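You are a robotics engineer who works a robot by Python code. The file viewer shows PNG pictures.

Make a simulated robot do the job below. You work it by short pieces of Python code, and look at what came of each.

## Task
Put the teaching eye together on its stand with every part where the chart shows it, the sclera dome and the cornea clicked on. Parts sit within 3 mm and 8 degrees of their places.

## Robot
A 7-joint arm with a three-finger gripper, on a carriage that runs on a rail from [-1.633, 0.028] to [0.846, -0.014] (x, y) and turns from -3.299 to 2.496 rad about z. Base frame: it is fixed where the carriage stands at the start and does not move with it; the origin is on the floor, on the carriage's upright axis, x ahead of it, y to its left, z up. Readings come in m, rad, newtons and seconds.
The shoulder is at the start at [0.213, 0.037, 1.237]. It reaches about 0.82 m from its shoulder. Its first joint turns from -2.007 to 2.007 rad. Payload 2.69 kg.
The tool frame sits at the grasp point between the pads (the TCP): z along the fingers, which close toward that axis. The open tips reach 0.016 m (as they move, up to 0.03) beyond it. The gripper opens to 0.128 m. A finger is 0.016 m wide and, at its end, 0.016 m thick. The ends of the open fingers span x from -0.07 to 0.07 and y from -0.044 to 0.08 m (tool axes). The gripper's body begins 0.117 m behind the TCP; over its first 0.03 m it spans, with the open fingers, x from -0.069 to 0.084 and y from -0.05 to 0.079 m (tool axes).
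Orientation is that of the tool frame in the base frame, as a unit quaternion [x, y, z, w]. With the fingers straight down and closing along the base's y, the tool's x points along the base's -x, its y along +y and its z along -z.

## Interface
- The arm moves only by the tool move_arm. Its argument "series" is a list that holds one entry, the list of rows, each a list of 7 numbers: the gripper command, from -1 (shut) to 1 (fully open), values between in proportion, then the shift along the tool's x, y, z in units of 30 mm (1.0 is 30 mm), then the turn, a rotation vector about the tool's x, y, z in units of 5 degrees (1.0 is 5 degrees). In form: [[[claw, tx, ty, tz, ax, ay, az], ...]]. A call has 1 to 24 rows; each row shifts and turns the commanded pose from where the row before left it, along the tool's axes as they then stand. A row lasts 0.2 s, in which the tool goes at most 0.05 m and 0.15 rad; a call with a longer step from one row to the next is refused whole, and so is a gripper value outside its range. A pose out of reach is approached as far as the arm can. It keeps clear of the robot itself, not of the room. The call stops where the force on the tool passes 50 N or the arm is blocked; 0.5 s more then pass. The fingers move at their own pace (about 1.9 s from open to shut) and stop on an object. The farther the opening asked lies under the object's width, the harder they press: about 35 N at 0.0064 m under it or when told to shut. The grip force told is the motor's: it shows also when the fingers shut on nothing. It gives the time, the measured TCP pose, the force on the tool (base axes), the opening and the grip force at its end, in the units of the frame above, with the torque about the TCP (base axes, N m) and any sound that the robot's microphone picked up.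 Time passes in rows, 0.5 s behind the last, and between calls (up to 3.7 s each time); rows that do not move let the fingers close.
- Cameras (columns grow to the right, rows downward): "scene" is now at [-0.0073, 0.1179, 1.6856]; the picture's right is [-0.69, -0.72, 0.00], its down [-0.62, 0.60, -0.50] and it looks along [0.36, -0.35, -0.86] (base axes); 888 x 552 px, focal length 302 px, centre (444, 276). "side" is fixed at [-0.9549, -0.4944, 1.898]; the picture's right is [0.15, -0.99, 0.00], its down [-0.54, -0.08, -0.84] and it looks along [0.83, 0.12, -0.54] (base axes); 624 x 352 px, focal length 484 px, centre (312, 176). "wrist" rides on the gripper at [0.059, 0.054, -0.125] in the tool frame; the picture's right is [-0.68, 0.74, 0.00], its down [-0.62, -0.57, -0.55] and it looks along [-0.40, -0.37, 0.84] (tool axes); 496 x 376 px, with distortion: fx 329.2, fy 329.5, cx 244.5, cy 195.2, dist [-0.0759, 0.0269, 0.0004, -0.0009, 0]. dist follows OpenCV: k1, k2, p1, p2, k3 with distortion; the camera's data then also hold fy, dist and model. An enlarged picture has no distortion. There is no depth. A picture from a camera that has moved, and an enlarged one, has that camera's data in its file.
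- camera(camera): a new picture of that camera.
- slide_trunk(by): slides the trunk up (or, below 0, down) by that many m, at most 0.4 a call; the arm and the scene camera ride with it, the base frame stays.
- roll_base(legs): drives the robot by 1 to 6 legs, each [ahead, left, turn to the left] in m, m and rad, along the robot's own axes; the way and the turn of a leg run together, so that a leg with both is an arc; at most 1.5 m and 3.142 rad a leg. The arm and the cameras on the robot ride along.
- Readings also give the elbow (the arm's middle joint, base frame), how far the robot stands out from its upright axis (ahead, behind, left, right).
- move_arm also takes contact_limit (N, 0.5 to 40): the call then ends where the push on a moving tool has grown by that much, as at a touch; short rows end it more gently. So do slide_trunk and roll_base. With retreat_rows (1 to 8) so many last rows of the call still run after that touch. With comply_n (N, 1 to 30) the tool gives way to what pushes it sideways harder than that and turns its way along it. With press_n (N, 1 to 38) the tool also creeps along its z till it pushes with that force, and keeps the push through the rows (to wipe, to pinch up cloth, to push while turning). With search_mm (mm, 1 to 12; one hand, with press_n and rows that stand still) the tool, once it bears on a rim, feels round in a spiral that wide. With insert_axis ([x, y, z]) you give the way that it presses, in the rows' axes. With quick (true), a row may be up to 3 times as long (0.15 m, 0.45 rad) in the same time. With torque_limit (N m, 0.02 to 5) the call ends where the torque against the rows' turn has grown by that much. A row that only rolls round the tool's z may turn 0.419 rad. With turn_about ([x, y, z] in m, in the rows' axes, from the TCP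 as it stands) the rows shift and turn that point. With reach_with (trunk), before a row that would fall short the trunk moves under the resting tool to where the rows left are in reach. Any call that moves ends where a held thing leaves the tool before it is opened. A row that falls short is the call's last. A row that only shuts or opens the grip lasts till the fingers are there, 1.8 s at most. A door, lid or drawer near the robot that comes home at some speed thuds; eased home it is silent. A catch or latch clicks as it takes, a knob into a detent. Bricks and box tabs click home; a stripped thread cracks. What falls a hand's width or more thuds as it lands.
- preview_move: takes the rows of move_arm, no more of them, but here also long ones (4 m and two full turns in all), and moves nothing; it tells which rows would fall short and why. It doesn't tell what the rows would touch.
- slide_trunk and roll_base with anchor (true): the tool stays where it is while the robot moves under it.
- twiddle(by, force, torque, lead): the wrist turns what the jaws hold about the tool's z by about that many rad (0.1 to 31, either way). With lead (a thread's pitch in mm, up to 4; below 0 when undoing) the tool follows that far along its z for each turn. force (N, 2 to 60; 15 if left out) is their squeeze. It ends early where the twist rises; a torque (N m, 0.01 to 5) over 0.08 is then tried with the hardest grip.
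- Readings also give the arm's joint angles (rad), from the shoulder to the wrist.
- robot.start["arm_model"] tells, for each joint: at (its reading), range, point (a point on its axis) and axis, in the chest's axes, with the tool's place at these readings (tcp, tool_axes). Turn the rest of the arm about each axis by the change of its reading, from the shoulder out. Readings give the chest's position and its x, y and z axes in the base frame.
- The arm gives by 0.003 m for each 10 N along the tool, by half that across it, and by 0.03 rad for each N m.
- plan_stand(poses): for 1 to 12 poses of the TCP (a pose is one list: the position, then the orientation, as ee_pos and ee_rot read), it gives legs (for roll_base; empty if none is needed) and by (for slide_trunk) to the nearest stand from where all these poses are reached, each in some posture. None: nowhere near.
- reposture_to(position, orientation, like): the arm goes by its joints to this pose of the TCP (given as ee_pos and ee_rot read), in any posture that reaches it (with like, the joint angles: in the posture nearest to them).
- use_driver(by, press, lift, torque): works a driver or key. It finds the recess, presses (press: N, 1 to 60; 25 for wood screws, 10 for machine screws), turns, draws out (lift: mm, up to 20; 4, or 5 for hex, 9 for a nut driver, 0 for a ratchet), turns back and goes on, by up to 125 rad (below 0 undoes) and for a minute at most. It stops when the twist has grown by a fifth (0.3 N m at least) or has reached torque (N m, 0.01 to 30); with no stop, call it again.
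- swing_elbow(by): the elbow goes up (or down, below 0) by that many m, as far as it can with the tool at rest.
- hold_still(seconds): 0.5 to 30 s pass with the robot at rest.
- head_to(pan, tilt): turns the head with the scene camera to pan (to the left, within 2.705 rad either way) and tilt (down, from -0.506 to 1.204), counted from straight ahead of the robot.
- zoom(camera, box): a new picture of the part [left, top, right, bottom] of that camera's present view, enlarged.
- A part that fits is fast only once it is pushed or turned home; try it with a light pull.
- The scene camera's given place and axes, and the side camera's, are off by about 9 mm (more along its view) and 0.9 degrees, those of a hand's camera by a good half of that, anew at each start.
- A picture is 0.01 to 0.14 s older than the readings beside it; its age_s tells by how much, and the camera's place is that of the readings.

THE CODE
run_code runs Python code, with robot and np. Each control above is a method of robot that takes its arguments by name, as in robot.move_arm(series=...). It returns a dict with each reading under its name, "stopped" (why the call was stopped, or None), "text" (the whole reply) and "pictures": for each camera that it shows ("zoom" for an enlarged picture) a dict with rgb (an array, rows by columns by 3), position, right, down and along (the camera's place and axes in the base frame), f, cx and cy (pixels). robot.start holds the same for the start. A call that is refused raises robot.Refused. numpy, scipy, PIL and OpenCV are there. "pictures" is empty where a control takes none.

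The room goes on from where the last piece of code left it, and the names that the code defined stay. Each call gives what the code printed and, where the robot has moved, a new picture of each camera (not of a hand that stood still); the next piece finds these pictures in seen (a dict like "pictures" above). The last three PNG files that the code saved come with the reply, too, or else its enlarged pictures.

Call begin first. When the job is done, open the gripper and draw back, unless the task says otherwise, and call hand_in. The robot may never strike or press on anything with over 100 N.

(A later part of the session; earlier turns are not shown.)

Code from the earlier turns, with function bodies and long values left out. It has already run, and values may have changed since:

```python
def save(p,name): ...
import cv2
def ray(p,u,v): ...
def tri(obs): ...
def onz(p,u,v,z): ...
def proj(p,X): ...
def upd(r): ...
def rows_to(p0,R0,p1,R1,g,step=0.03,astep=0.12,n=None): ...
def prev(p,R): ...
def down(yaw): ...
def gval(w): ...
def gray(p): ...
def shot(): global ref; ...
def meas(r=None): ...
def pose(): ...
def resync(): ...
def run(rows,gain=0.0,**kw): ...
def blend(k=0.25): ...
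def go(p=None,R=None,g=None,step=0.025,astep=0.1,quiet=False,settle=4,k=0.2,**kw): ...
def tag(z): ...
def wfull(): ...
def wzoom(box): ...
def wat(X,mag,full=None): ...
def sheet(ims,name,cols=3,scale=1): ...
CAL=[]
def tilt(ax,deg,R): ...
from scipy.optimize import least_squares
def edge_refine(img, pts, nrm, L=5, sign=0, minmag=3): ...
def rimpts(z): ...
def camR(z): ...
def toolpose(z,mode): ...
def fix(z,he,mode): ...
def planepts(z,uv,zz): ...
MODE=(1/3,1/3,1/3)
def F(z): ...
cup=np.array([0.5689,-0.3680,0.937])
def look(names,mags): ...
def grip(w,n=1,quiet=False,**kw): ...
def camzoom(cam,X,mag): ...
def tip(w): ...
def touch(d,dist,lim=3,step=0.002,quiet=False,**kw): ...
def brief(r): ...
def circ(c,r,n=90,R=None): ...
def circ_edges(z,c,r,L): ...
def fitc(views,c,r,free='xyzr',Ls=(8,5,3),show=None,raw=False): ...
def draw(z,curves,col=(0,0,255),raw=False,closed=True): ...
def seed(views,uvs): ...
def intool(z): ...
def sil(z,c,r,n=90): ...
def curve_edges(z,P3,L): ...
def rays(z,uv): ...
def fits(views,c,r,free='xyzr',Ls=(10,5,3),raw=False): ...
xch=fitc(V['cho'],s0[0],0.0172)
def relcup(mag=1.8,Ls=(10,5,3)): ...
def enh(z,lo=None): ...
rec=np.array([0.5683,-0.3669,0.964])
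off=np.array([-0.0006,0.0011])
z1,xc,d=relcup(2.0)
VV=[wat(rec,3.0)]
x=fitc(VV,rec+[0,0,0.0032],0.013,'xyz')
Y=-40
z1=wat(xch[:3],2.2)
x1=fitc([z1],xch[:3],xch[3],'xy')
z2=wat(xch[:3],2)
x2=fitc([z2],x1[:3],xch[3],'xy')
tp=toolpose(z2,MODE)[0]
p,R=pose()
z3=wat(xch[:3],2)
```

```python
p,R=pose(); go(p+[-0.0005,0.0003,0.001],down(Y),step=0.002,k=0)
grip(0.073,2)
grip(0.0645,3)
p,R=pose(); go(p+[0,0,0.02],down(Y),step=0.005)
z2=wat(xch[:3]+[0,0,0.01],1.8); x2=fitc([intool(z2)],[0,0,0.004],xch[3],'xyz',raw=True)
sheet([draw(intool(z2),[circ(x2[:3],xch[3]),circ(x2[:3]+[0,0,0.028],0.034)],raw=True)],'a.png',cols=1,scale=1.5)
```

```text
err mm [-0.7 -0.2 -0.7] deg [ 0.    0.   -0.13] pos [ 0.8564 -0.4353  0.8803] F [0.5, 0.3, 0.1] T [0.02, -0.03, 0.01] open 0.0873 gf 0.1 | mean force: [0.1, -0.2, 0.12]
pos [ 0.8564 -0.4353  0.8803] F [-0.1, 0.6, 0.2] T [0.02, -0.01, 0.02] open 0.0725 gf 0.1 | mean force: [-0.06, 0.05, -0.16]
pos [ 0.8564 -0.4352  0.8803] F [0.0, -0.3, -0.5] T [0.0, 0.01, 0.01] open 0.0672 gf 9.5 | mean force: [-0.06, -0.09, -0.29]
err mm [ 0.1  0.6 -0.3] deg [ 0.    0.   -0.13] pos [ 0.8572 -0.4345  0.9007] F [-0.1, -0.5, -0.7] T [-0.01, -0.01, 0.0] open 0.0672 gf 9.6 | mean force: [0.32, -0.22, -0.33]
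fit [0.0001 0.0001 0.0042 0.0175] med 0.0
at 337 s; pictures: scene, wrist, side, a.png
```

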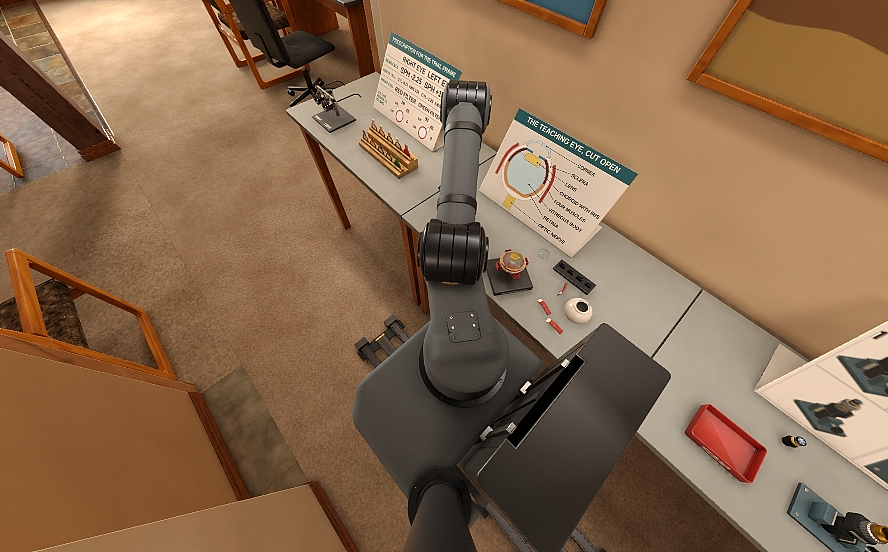

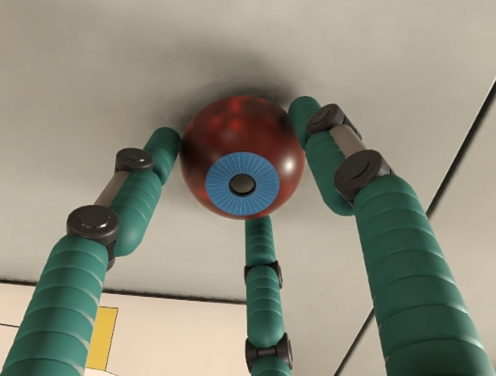

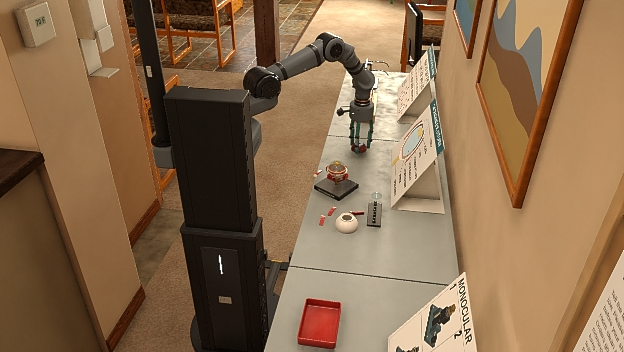

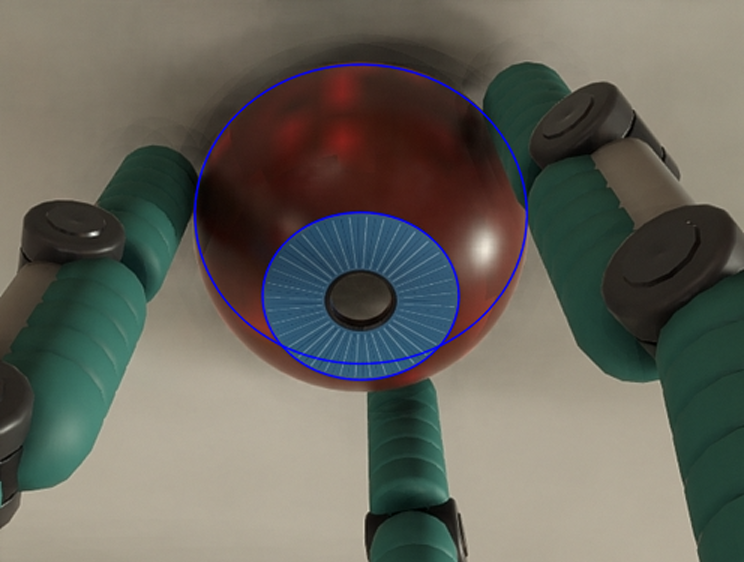

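```python
p,R=pose()
go([p[0],p[1],1.03],down(Y),step=0.015,quiet=True)
go([0.5686,-0.3672,1.03],down(Y),step=0.02)
go([0.5686,-0.3672,1.002],down(Y),step=0.008)
z1,xc,d=relcup(2.0); off2=np.array([-0.0004,0.0007]); print('target-tool',(d+off2)*1000)
p,R=pose(); go([*(p[:2]+0.7*(d+off2)),0.988],down(Y),step=0.004)
z2,xc2,d=relcup(2.0,Ls=(6,4,3)); print('target-tool',(d+off2)*1000)
sheet([draw(z1,[circ(xc[:3],0.0379)]),draw(z2,[circ(xc2[:3],0.0379)])],'a.png',cols=2,scale=1.8)
```

```text
err mm [-0.7 -2.   0. ] deg [-0.07  0.15 -0.13] pos [ 0.5679 -0.3692  1.03  ] F [-1.3, -0.2, -0.4] T [0.03, -0.03, 0.0] open 0.0672 gf 8.9 | mean force: [-0.31, -0.2, -0.25]
err mm [ 2.8 -1.3  0.8] deg [-0.07  0.15 -0.13] pos [ 0.5714 -0.3685  1.0028] F [0.3, 0.0, -0.3] T [0.01, 0.02, 0.0] open 0.0672 gf 9.2 | mean force: [-0.01, -0.08, -0.03]
fit [ 0.5697 -0.3674  0.937   0.0379] med 0.09
tool [ 0.5707 -0.3682  1.0024] cup-tool mm [-1.1  0.8]
target-tool [-1.4577  1.5175]
err mm [ 1.5 -1.9  1.1] deg [-0.03  0.25 -0.13] pos [ 0.5696 -0.3683  0.9891] F [0.9, -0.1, -0.1] T [0.0, 0.02, -0.04] open 0.0672 gf 9.4 | mean force: [0.07, -0.11, -0.23]
fit [ 0.5692 -0.3676  0.937   0.0379] med 0.05
tool [ 0.5689 -0.3675  0.9886] cup-tool mm [ 0.3 -0.1]
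target-tool [-0.126   0.5928]
at 347 s; pictures: scene, wrist, side, a.png
```

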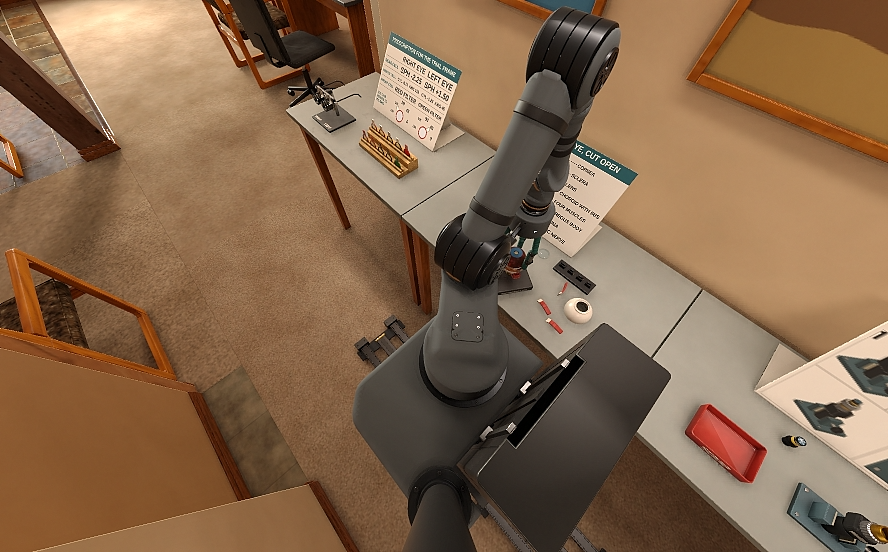

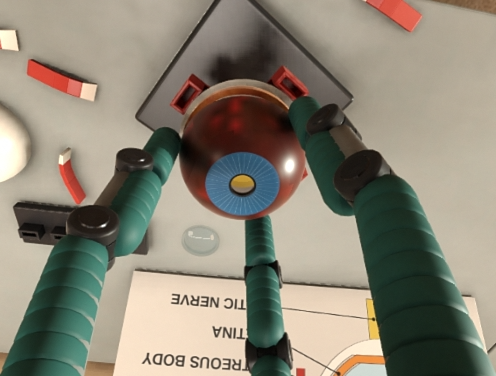

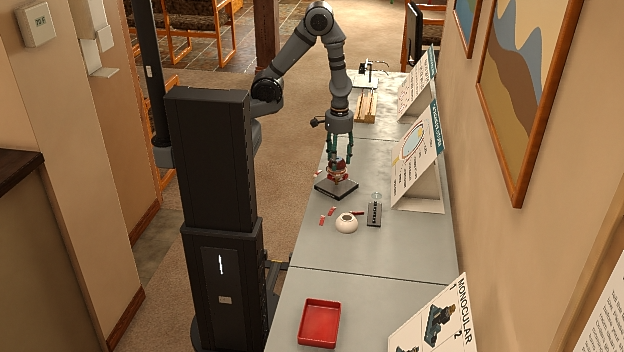

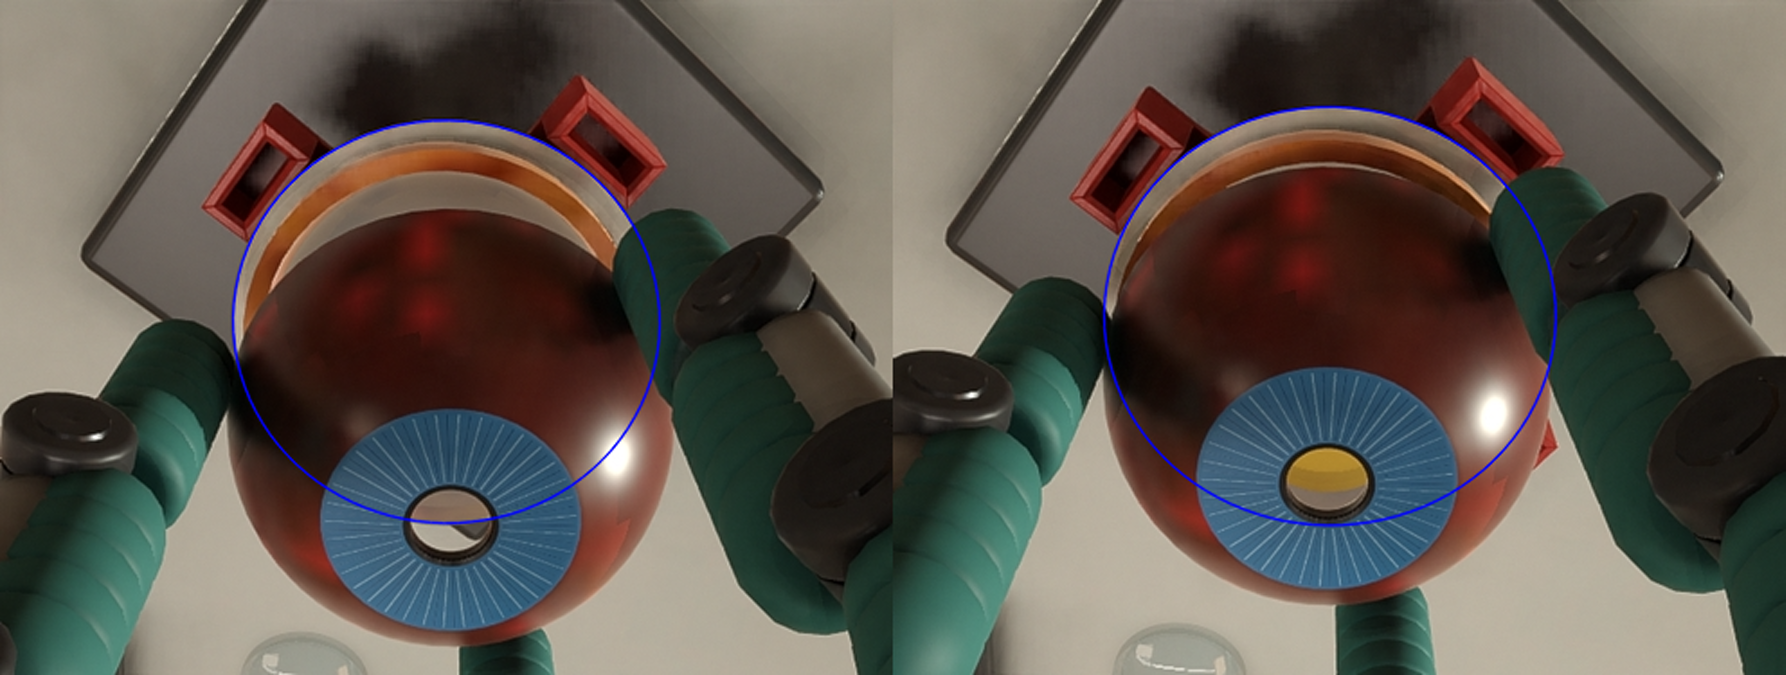

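```python
p,R=pose(); go([p[0],p[1]+0.0003,0.982],down(Y),step=0.003,k=0)
r=touch([0,0,-1],0.010,3,0.0008)
z2,xc2,d=relcup(2.0,Ls=(6,4,3)); print('target-tool',(d+off2)*1000)
x2=fitc([intool(z2)],[0,0,0.004],xch[3],'xyz',raw=True)
zs1=camzoom('side',cup,6); 
sheet([z2,zs1],'a.png',cols=2,scale=1.5)
```

```text
err mm [ 0.6  0.7 -1.4] deg [-0.03  0.25 -0.13] pos [ 0.569  -0.3658  0.9806] F [0.0, 0.8, 0.0] T [-0.02, -0.01, -0.02] open 0.0672 gf 9.4 | mean force: [-0.06, 0.05, -0.26]
pos [ 0.5686 -0.3669  0.976 ] F [0.2, -0.5, 0.4] T [0.02, 0.02, -0.02] open 0.0672 gf 8.8 | stopped in row 7: the force on the tool changed by as much as was asked; the commanded pose now lies on the row's line, as far along as the tool got
fit [ 0.5691 -0.3676  0.937   0.0379] med 0.15
tool [ 0.5685 -0.3658  0.9761] cup-tool mm [ 0.6 -1.8]
target-tool [ 0.2019 -1.1162]
fit [0.0003 0.0002 0.0038 0.0175] med 0.0
at 351 s; pictures: scene, wrist, side, a.png
```

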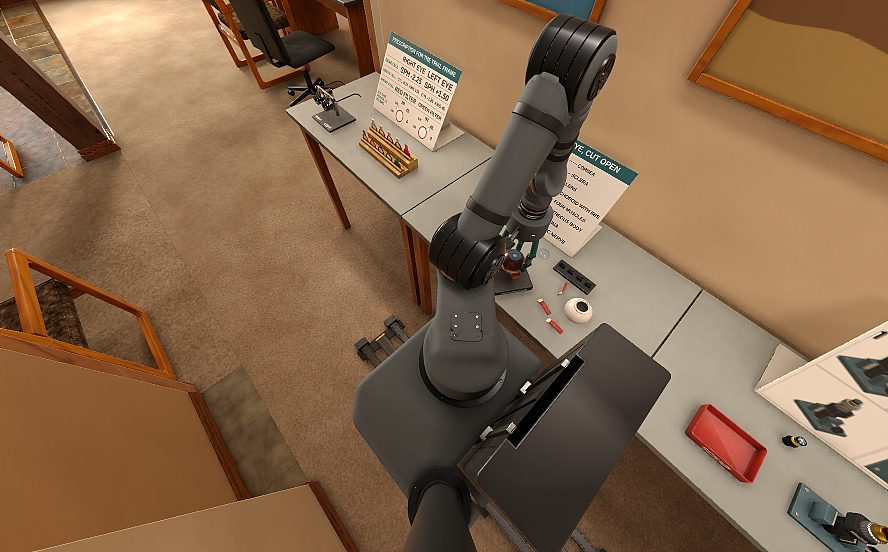

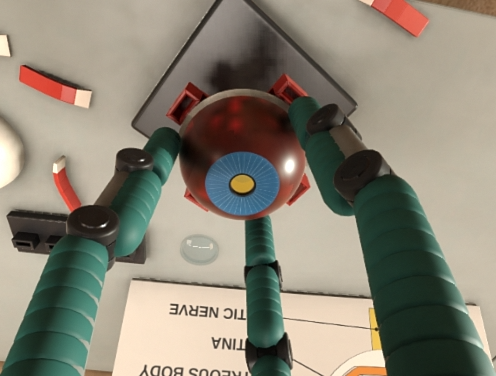

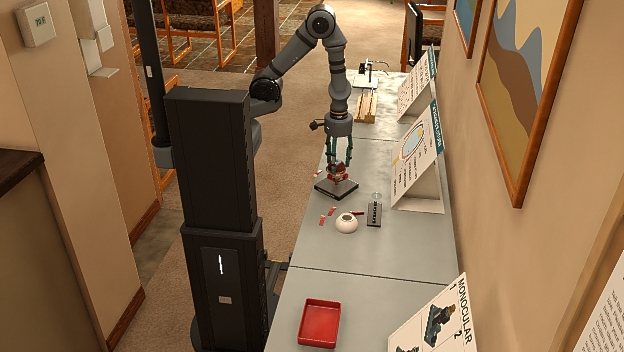

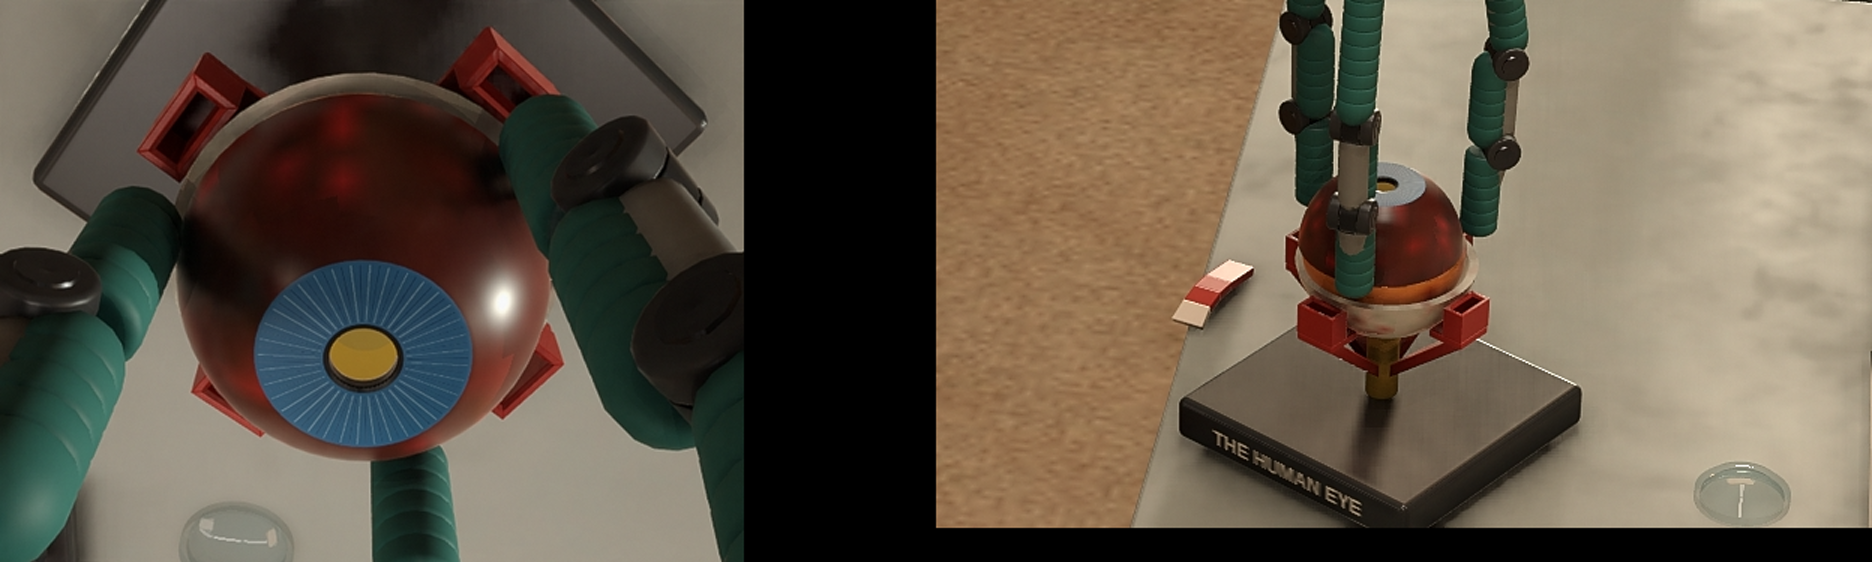

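```python
p,R=pose(); go(p+[0.0004,-0.0012,0.0003],down(Y),step=0.0004,k=0)
z2,xc2,d=relcup(2.0,Ls=(6,4,3))
r=touch([0,0,-1],0.004,2.5,0.0005)
z2,xc2,d=relcup(2.0,Ls=(6,4,3))
```

```text
err mm [1.4 0.7 0.8] deg [-0.03  0.25 -0.13] pos [ 0.5702 -0.367   0.9771] F [-0.2, 0.1, -1.3] T [0.01, -0.04, -0.02] open 0.0672 gf 9.8 | mean force: [0.04, 0.21, -0.18]
fit [ 0.5695 -0.3672  0.937   0.0379] med 0.09
tool [ 0.5698 -0.3672  0.9768] cup-tool mm [-0.2 -0. ]
pos [ 0.5703 -0.3663  0.9765] F [-0.4, -0.1, 0.2] T [-0.01, 0.04, 0.03] open 0.0672 gf 9.7 | stopped in row 6: the force on the tool changed by as much as was asked; the commanded pose now lies on the row's line, as far along as the tool got
fit [ 0.569  -0.3677  0.937   0.0379] med 0.12
tool [ 0.5697 -0.3669  0.976 ] cup-tool mm [-0.7 -0.8]
at 354 s; pictures: scene, wrist, side, 424_zoom.png, 427_zoom.png
```

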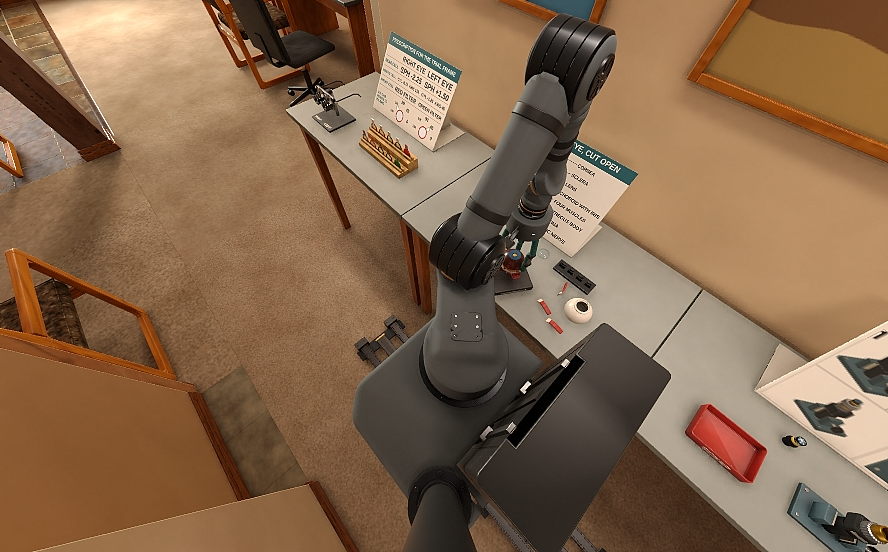

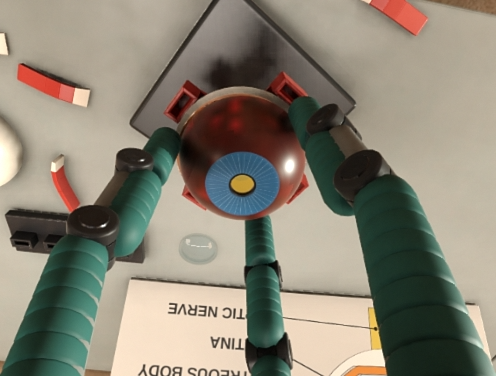

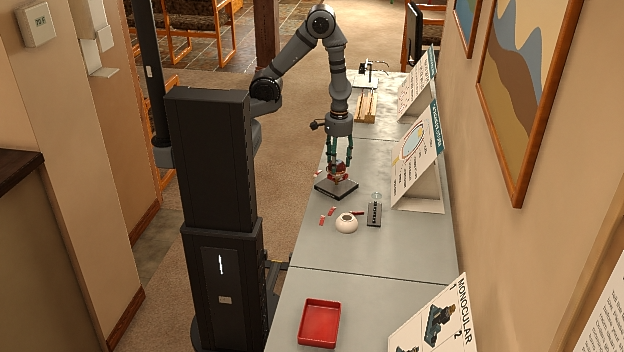

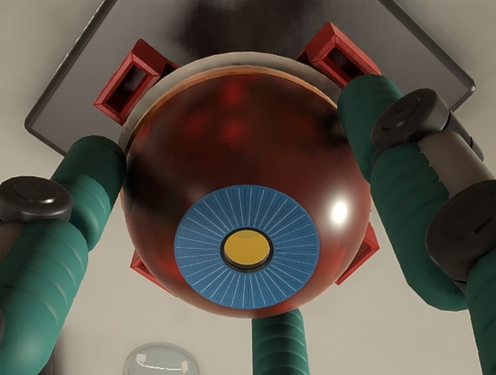

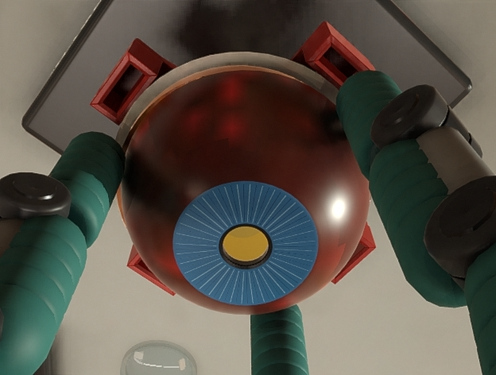

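```python
grip(0.086,3)
p,R=pose(); go([p[0],p[1],1.03],down(Y),step=0.008,quiet=True)
grip(0.11,2,quiet=True)
VV=[]
for yaw in [-40,-160,70]:
    t=prev([0.5688,-0.3678,1.03],down(yaw)) if yaw!=70 else 'every row'
    if yaw==70: go([0.5688,-0.3678,1.03],down(-40),quiet=True); t=prev([0.5688,-0.3678,1.03],down(yaw))
    if 'every row' not in t: print(yaw,t); continue
    go([0.5688,-0.3678,1.03],down(yaw),quiet=True)
    VV.append(wat(cup+[0,0,0.012],2.4))
xc=fitc(VV,cup,0.0379,'xy')
xi=fitc(VV,cup+[0,0,0.036],0.0175,'xyz')
sheet([draw(v,[circ(xc[:3],xc[3]),circ(xi[:3],xi[3])]) for v in VV],'a.png',cols=3,scale=1.3)
```

```text
pos [ 0.5703 -0.3663  0.9765] F [0.8, 0.0, -0.5] T [-0.02, -0.02, -0.02] open 0.0865 gf 0.0 | mean force: [-0.01, 0.01, -0.1]
fit [ 0.5689 -0.3678  0.937   0.0379] med 0.21
fit [ 0.5696 -0.3659  0.9727  0.0175] med 0.18
at 376 s; pictures: scene, wrist, side, a.png
```

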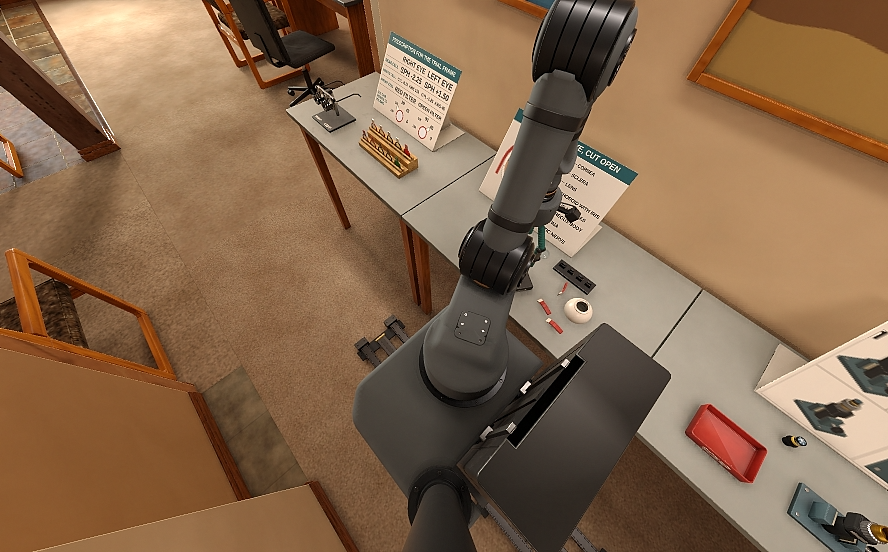

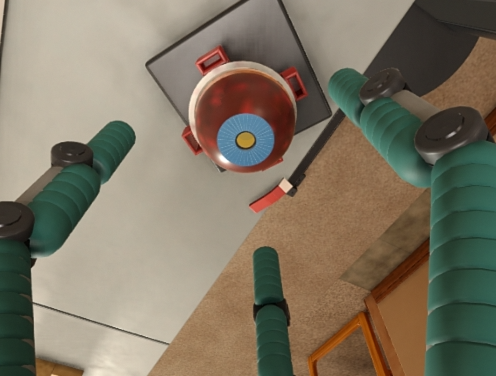

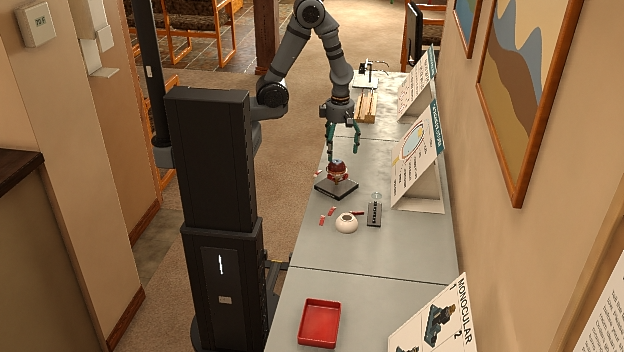

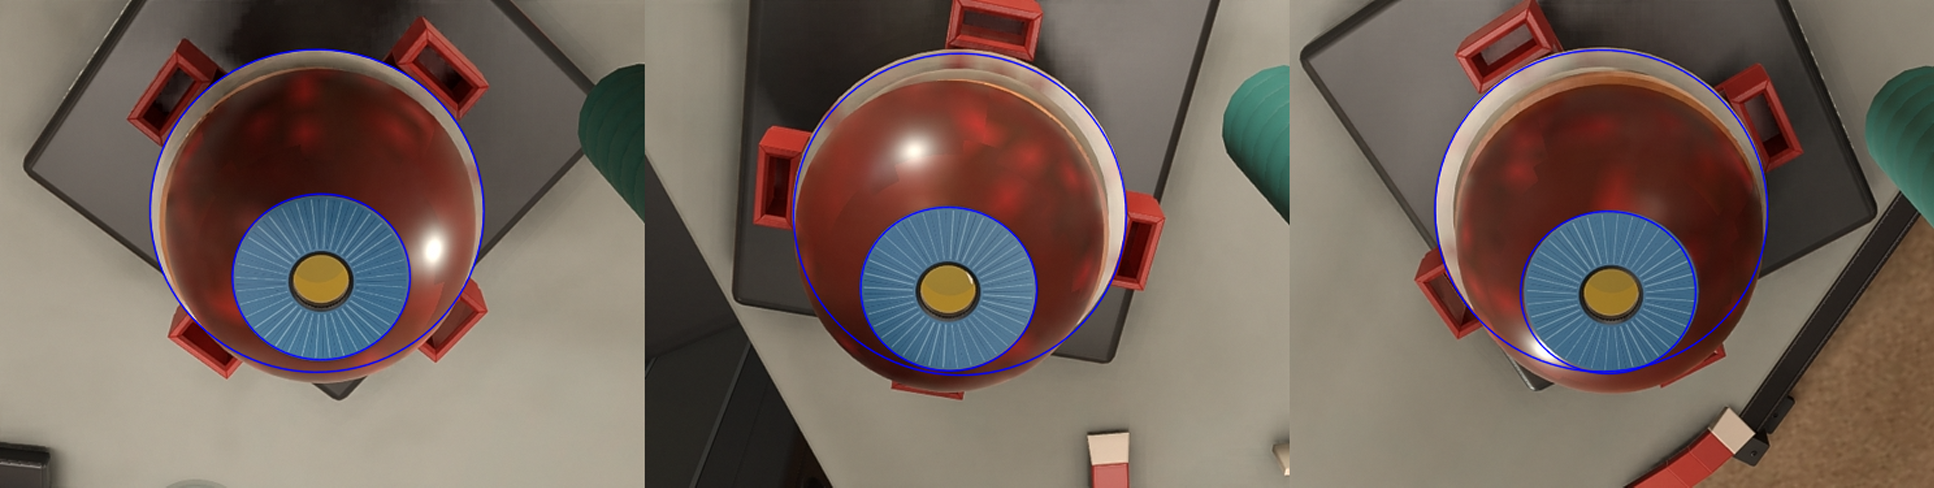

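```python
# rectify the calibration views onto a horizontal plane to find the sockets' top
def ortho(z,c,zz,half=0.06,res=0.00015,raw=False):
    v=z if raw else F(z); n=int(2*half/res)
    xs=c[0]+(np.arange(n)-n/2)*res; ys=c[1]-(np.arange(n)-n/2)*res
    X,Yy=np.meshgrid(xs,ys); q=proj(v,np.stack([X.ravel(),Yy.ravel(),np.full(X.size,zz)],1)).reshape(n,n,2).astype(np.float32)
    return cv2.remap(z['rgb'],q[...,0],q[...,1],cv2.INTER_CUBIC)
def recentre(z):
    # shift the view's pose so that the cup's rim falls on its known place
    x=fitc([z],cup,0.0379,'xy',Ls=(6,3)); v=F(z); v['position']=v['position']+np.r_[cup[:2]-x[:2],0]; return v
CV=[recentre(c[1]) for c in CAL]
sheet([ortho(CV[i],cup,0.931,0.056,0.00018,raw=True) for i in [0,2,4,6,11,13]],'a.png',cols=3)
```

```text
fit [ 0.5689 -0.3681  0.937   0.0379] med 0.07
fit [ 0.5692 -0.3677  0.937   0.0379] med 0.01
fit [ 0.5681 -0.3679  0.937   0.0379] med 0.01
fit [ 0.569  -0.3678  0.937   0.0379] med 0.01
fit [ 0.5692 -0.3677  0.937   0.0379] med 0.0
fit [ 0.5694 -0.3679  0.937   0.0379] med 0.06
fit [ 0.5688 -0.368   0.937   0.0379] med 0.06
fit [ 0.5694 -0.3682  0.937   0.0379] med 0.0
fit [ 0.5692 -0.3682  0.937   0.0379] med 0.09
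fit [ 0.5688 -0.3682  0.937   0.0379] med 0.09
fit [ 0.5692 -0.3674  0.937   0.0379] med 0.16
fit [ 0.5687 -0.3684  0.937   0.0379] med 0.08
fit [ 0.5686 -0.3677  0.937   0.0379] med 0.01
fit [ 0.5685 -0.3685  0.937   0.0379] med 0.1
fit [ 0.569  -0.368   0.937   0.0379] med 0.08
fit [ 0.5692 -0.3679  0.937   0.0379] med 0.13
fit [ 0.5685 -0.3682  0.937   0.0379] med 0.1
at 376 s; pictures: a.png
```

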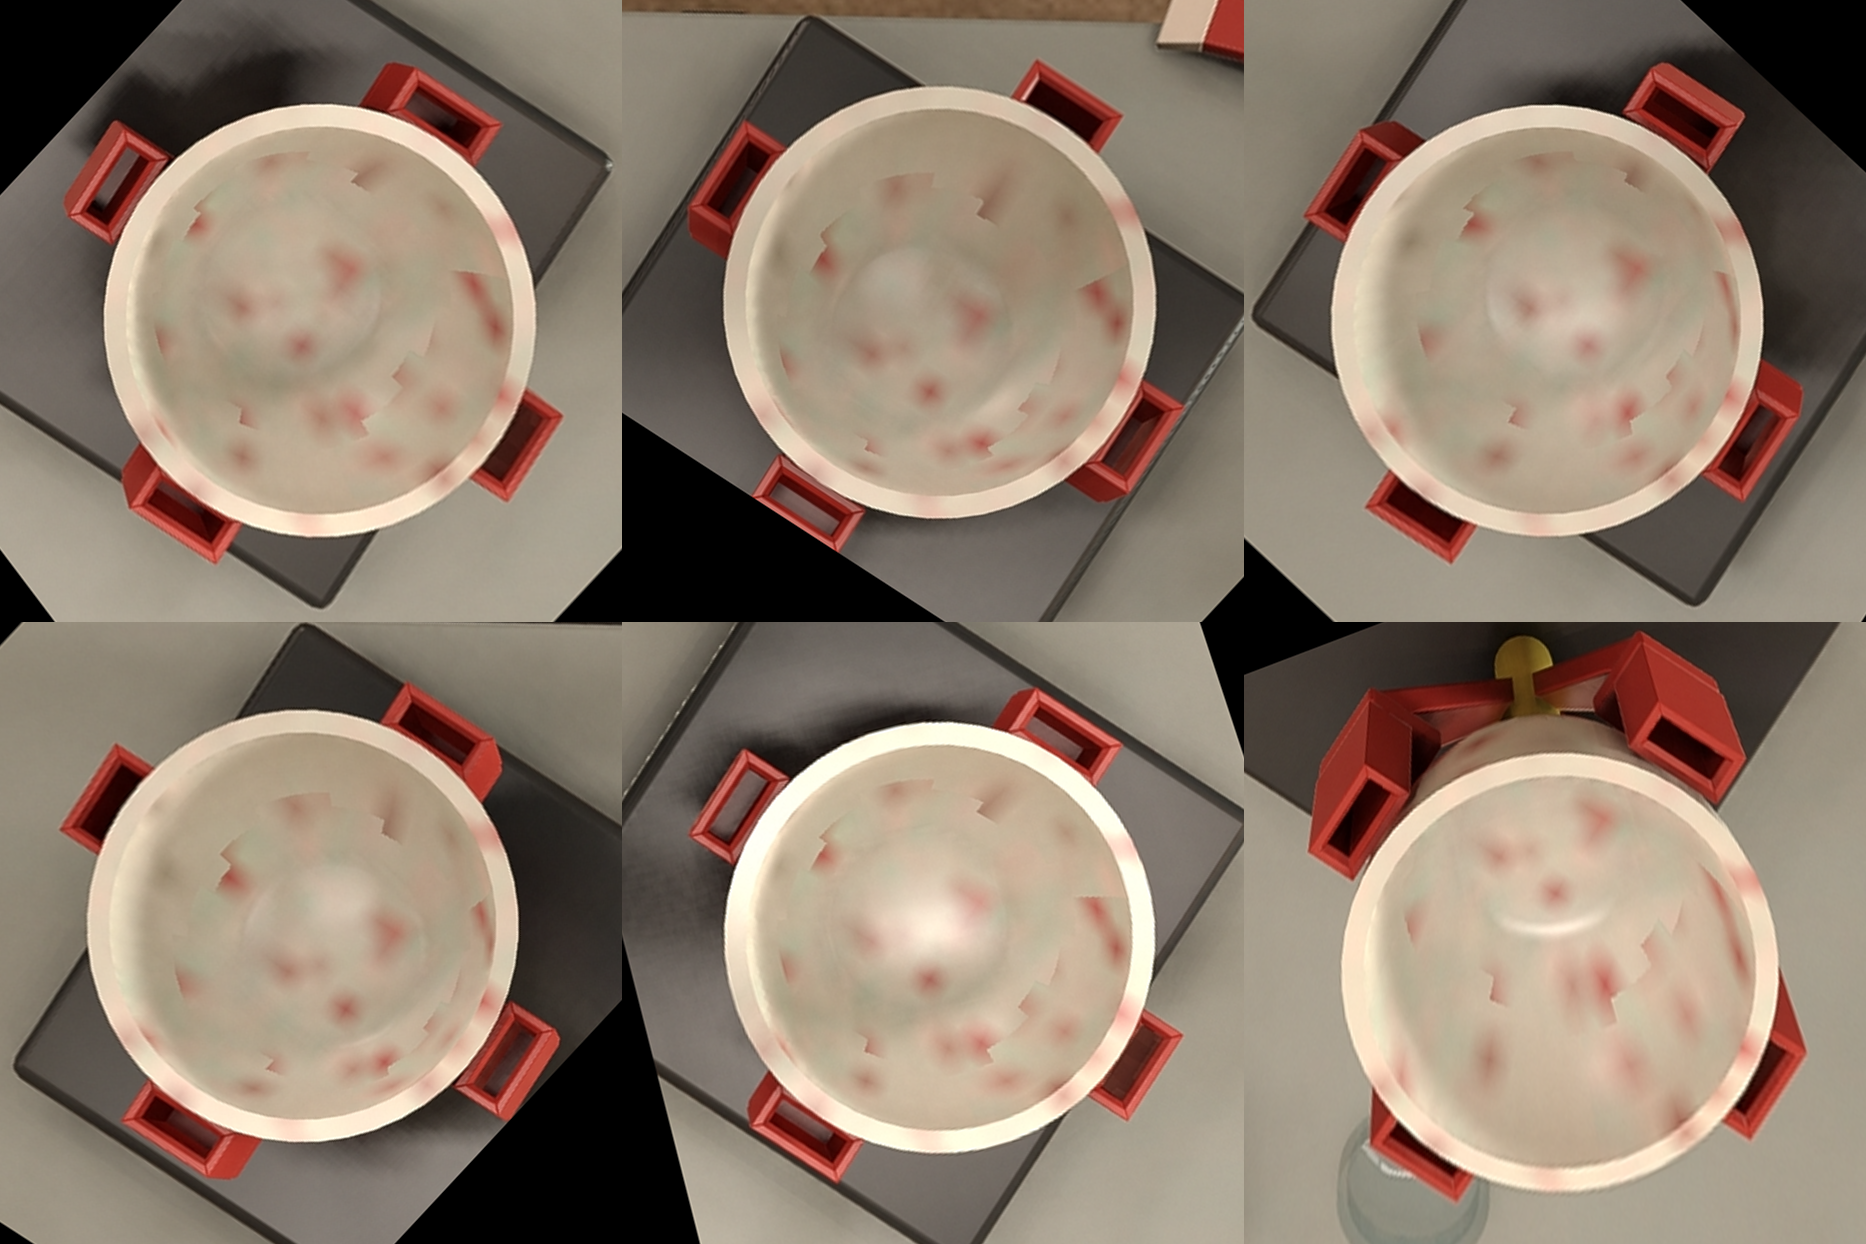

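```python
def sockrect(c,phi,rc,a,b,zz):
    er=np.array([np.cos(phi),np.sin(phi),0]);et=np.array([-np.sin(phi),np.cos(phi),0]);C=np.r_[c[:2],zz]+rc*er
    return np.array([C+b*er-a*et,C+b*er+a*et,C-b*er+a*et,C-b*er-a*et])
def segpts(A,B,n=12): return A+(B-A)*np.linspace(0.12,0.88,n)[:,None]
def seg_edges(v,A,B,L,n=12,img=None):
    P=proj(v,segpts(A,B,n)); t=P[-1]-P[0]; t/=np.linalg.norm(t); N=np.tile([t[1],-t[0]],(n,1))
    o,ok=edge_refine(v['rgb'] if img is None else img,P,N,L,0,3.0); return o[ok]
def segres(v,A,B,e):
    if len(e)==0: return np.zeros(0)
    P=proj(v,np.array([A,B])); t=P[1]-P[0]; t/=np.linalg.norm(t); return (e-P[0])@np.array([t[1],-t[0]])
def sock_visible(v,Q,k):
    # only edges whose side wall faces away from the camera (true silhouettes), and not the inner one
    A,B=Q[k],Q[(k+1)%4]; n=np.cross(B-A,[0,0,1]); return k!=2 and n@(v['position']-A)<0
x=np.array([np.radians(56.5),0.042,0.009,0.0049,0.934])
for L in (6,4,3):
    E=[]
    for v in CV:
        for s in range(4):
            Q=sockrect(cup,x[0]+s*np.pi/2,*x[1:])
            for k in range(4):
                if sock_visible(v,Q,k): E.append((v,s,k,seg_edges(v,Q[k],Q[(k+1)%4],L)))
    def res(y):
        out=[]
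        for v,s,k,e in E:
            Q=sockrect(cup,y[0]+s*np.pi/2,y[1],y[2],0.0049,y[3]); out.append(segres(v,Q[k],Q[(k+1)%4],e))
        return np.concatenate(out)
    s_=least_squares(res,x[[0,1,2,4]],loss='cauchy',f_scale=0.7,x_scale=[0.01,0.001,0.001,0.001]); x[[0,1,2,4]]=s_.x
    print(np.degrees(x[0]),x[1:],np.median(np.abs(s_.fun)))
SK=x.copy()
ims=[]
for i in [0,4,11,13]:
    im=ortho(CV[i],cup,SK[4],0.056,0.00012,raw=True)
    for s in range(4):
        for a,b in [(SK[2],SK[3]),(0.0066,0.0026)]:
            Q=sockrect(cup,SK[0]+s*np.pi/2,SK[1],a,b,SK[4]); n=im.shape[0]
            q=np.stack([(Q[:,0]-cup[0])/0.00012+n/2,-(Q[:,1]-cup[1])/0.00012+n/2],1)
            cv2.polylines(im,[np.round(q*16).astype(np.int32)],True,(0,255,255),1,cv2.LINE_AA,4)
    ims.append(im)
sheet(ims,'a.png',cols=2)
```

```text
56.90309211235887 [0.0417 0.0092 0.0049 0.9341] 0.2979228139651565
56.91572867110526 [0.0417 0.0092 0.0049 0.9341] 0.22883668505715568
56.91804016078764 [0.0417 0.0092 0.0049 0.934 ] 0.23786919405866705
at 376 s; pictures: a.png
```

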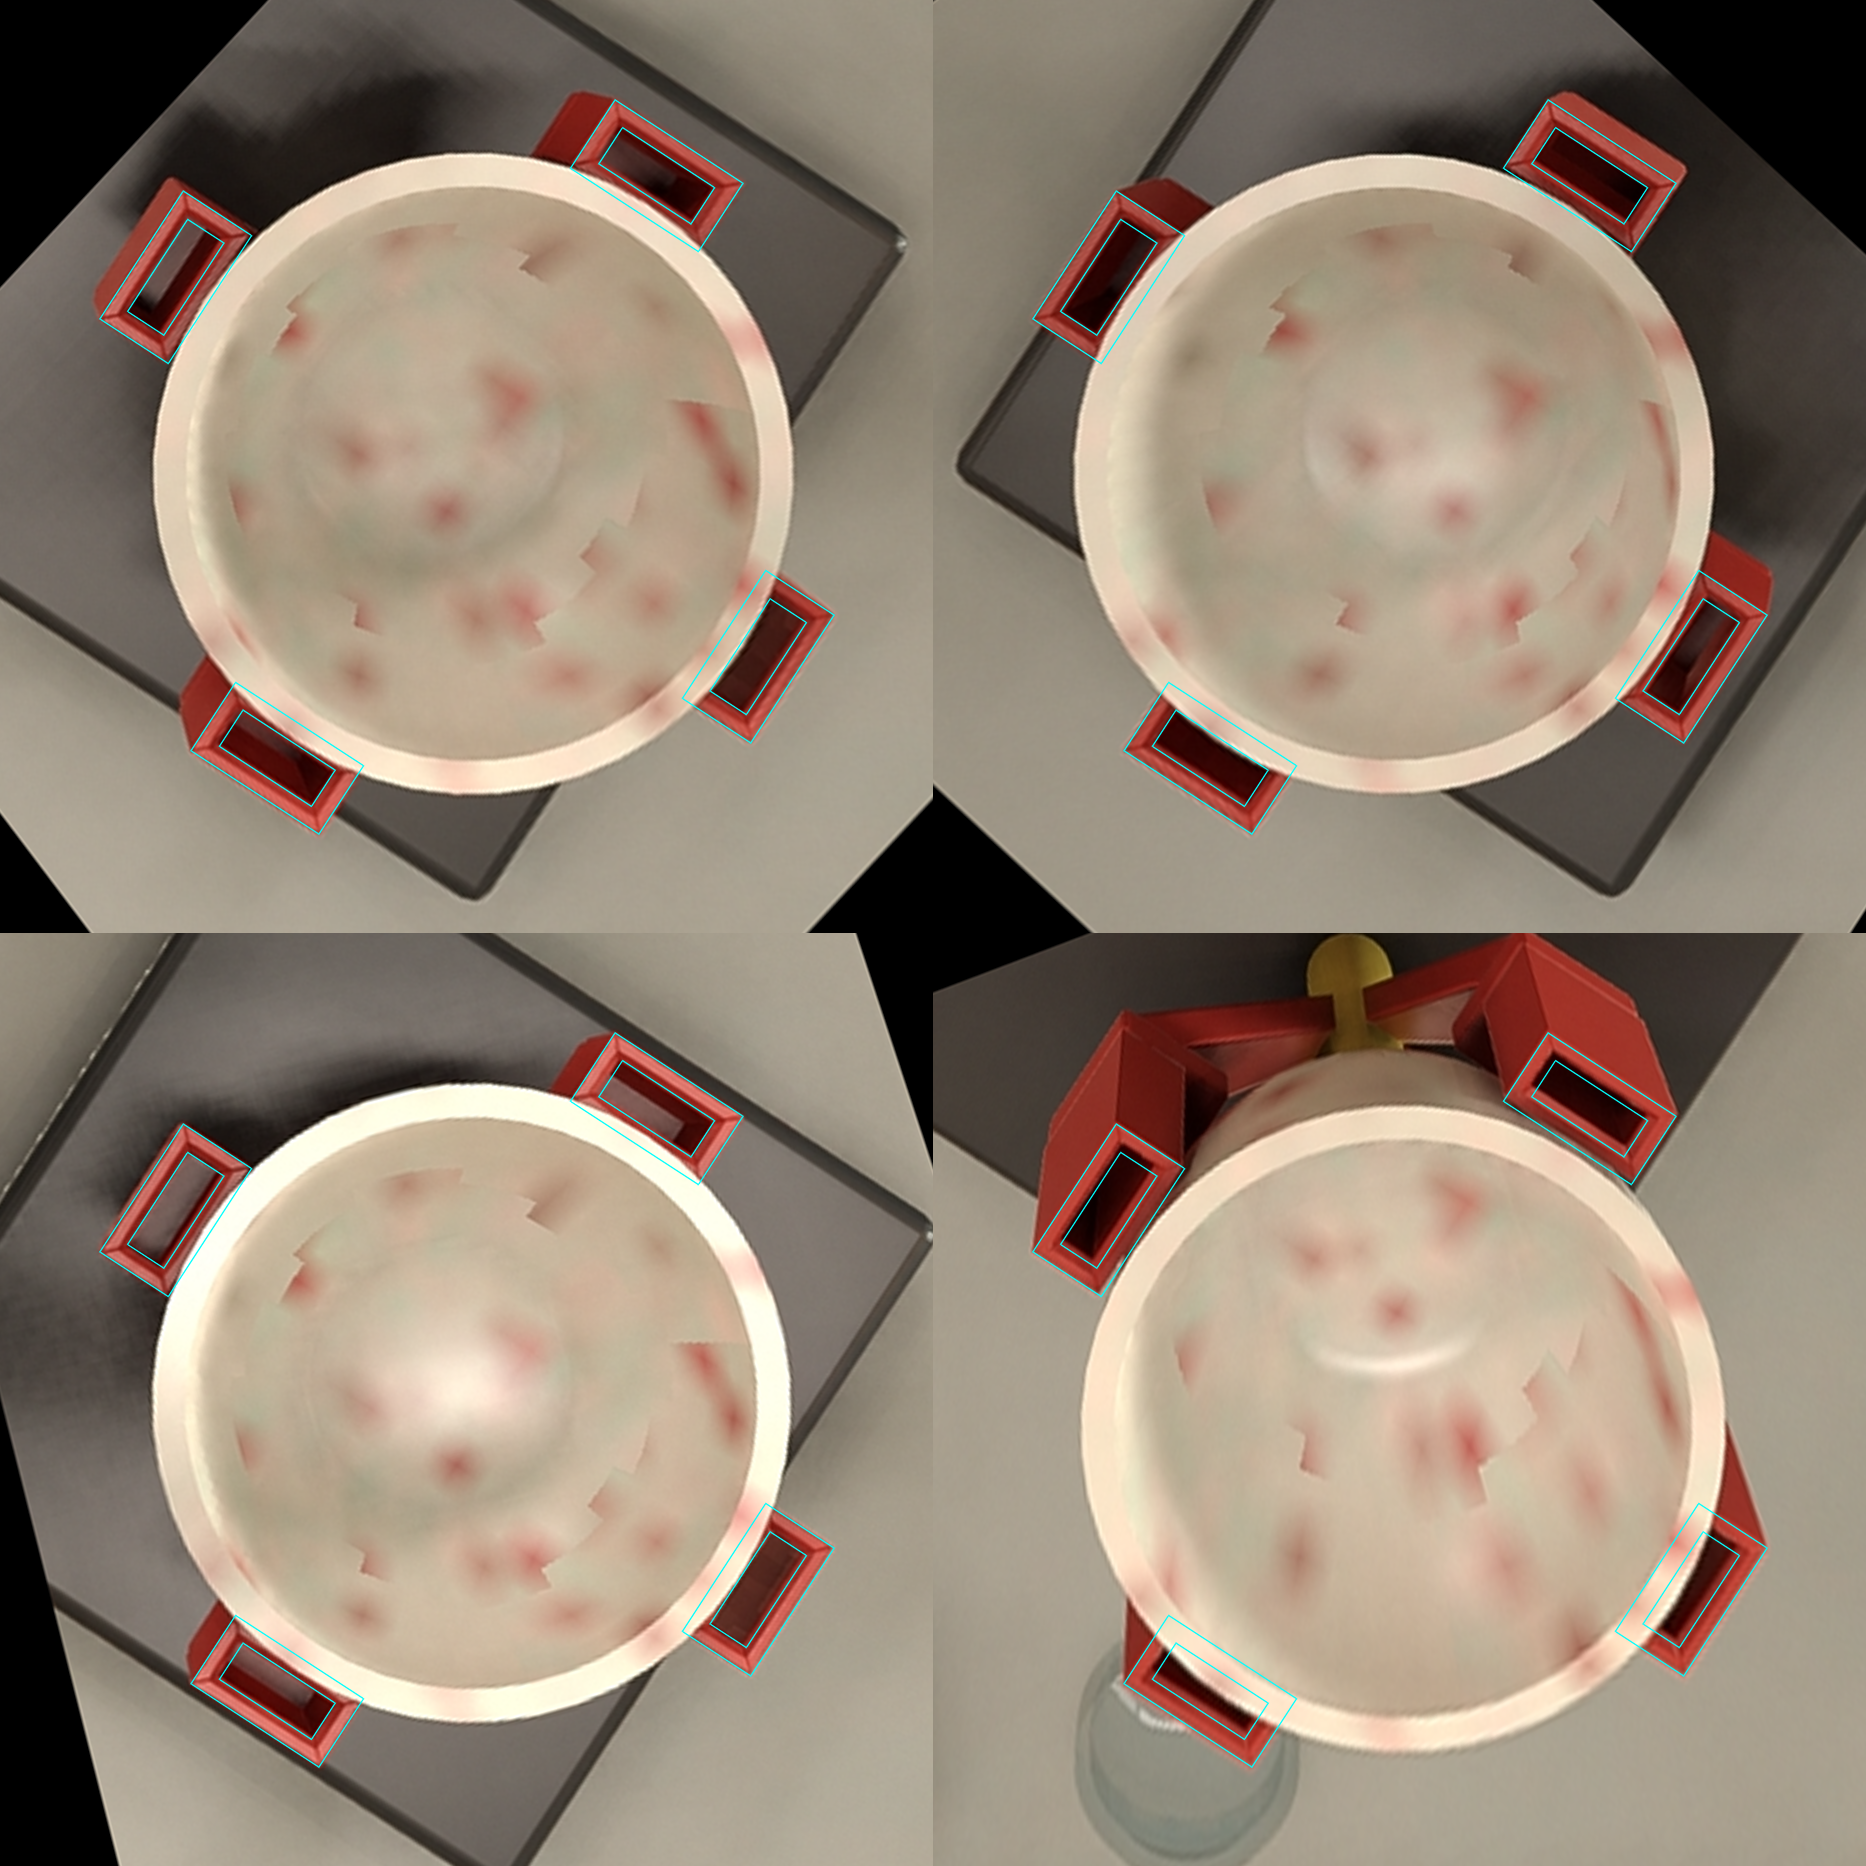

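```python
def fitstand(z,rim=True,Ls=(8,4,3),zsig=0.0007,verbose=True):
    v=F(z); c=cup.copy(); mmpx=np.linalg.norm(v['position']-cup)/v['f']*1000
    def rect(c,s): return sockrect(c,SK[0]+s*np.pi/2,SK[1],SK[2],SK[3],SK[4]+c[2]-cup[2])
    im=z['rgb'].astype(float); 
    def isred(P):
        q=np.round(P).astype(int); q[:,0]=q[:,0].clip(0,im.shape[1]-1); q[:,1]=q[:,1].clip(0,im.shape[0]-1); C=im[q[:,1],q[:,0]]
        return (C[:,0]>1.7*C[:,1])&(C[:,0]>60)
    for L in Ls:
        E=[]
        for s in range(4):
            Q=rect(c,s); m=proj(v,Q.mean(0))[0]
            for k in range(4):
                if sock_visible(v,Q,k):
                    e=seg_edges(v,Q[k],Q[(k+1)%4],L,16)
                    if len(e):
                        dn=m-proj(v,(Q[k]+Q[(k+1)%4])/2)[0]; dn/=np.linalg.norm(dn)
                        e=e[isred(e+dn*2.5)&~isred(e-dn*3)]
                    if len(e)>3: E.append((s,k,e))
        er=circ_edges(v,c,0.0379,L) if rim else np.zeros((0,2))
        if len(er):
            P=planepts(v,er,c[2]); dd=(P-c)[:,:2]; dd/=np.linalg.norm(dd,axis=1)[:,None]; tc=(v['position']-c)[:2]; tc/=np.linalg.norm(tc)
            er=er[dd@tc>0.35]
        def res(y):
            out=[segres(v,rect(y,s)[k],rect(y,s)[(k+1)%4],e)*mmpx for s,k,e in E]
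            if len(er): out.append((np.linalg.norm(planepts(v,er,y[2])[:,:2]-y[:2],axis=1)-0.0379)*1000)
            return np.concatenate(out+[np.full(4,(y[2]-cup[2])/zsig*0.15)])
        s_=least_squares(res,c,loss='cauchy',f_scale=0.2,x_scale=0.001); c=s_.x
    tp=toolpose(z,MODE)[0]
    if verbose: print('stand',c,'edges',[(s,k,len(e)) for s,k,e in E],len(er),'med',np.median(np.abs(s_.fun)).round(2),'stand-tool mm',((c-tp)*1000).round(1))
    return c,c-tp
def standcurves(c): return [circ(c,0.0379)]+[sockrect(c,SK[0]+s*np.pi/2,SK[1],SK[2],SK[3],SK[4]+c[2]-cup[2]) for s in range(4)]
Y=-40
go([0.5688,-0.3678,1.03],down(Y),quiet=True)
grip(0.082,2,quiet=True)
go([0.5688,-0.3678,0.985],down(Y),step=0.008)
z1=wat(cup,1.7); c1,d=fitstand(z1)
p,R=pose(); go([*(p[:2]+d[:2]*0.8),0.9705],down(Y),step=0.004,k=0)
z2=wat(cup,1.7); c2,d=fitstand(z2); xi=fitc([z2],cup+[0,0,0.0357]+[0,0,c2[2]-cup[2]],0.0175,'xy'); print('iris-stand',(xi[:2]-c2[:2])*1000)
sheet([draw(z1,standcurves(c1)),draw(z2,standcurves(c2))],'a.png',cols=2,scale=1.8)
```

```text
err mm [-1.3  0.5 -0.3] deg [ 0.14 -0.29  0.12] pos [ 0.5675 -0.3673  0.9847] F [0.4, -0.8, -0.9] T [-0.01, -0.02, -0.04] open 0.0826 gf 0.1 | mean force: [0.18, -0.4, -0.32]
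stand [ 0.5695 -0.3681  0.9359] edges [(1, 1, 15), (2, 0, 16), (2, 1, 4), (3, 0, 16), (3, 3, 4)] 32 med 0.08 stand-tool mm [  1.7  -0.4 -49. ]
err mm [-0.2 -0.1 -0.6] deg [ 0.14 -0.29  0.12] pos [ 0.5697 -0.3681  0.9699] F [-0.4, -0.2, -0.3] T [0.0, -0.01, -0.01] open 0.0826 gf 0.1 | mean force: [-0.25, -0.07, -0.26]
stand [ 0.5691 -0.3682  0.9363] edges [(1, 1, 13), (2, 0, 15), (3, 0, 16)] 35 med 0.07 stand-tool mm [ -1.1   0.1 -33.9]
fit [ 0.57   -0.3669  0.972   0.0175] med 0.07
iris-stand [0.845  1.3102]
at 386 s; pictures: scene, wrist, side, a.png
```

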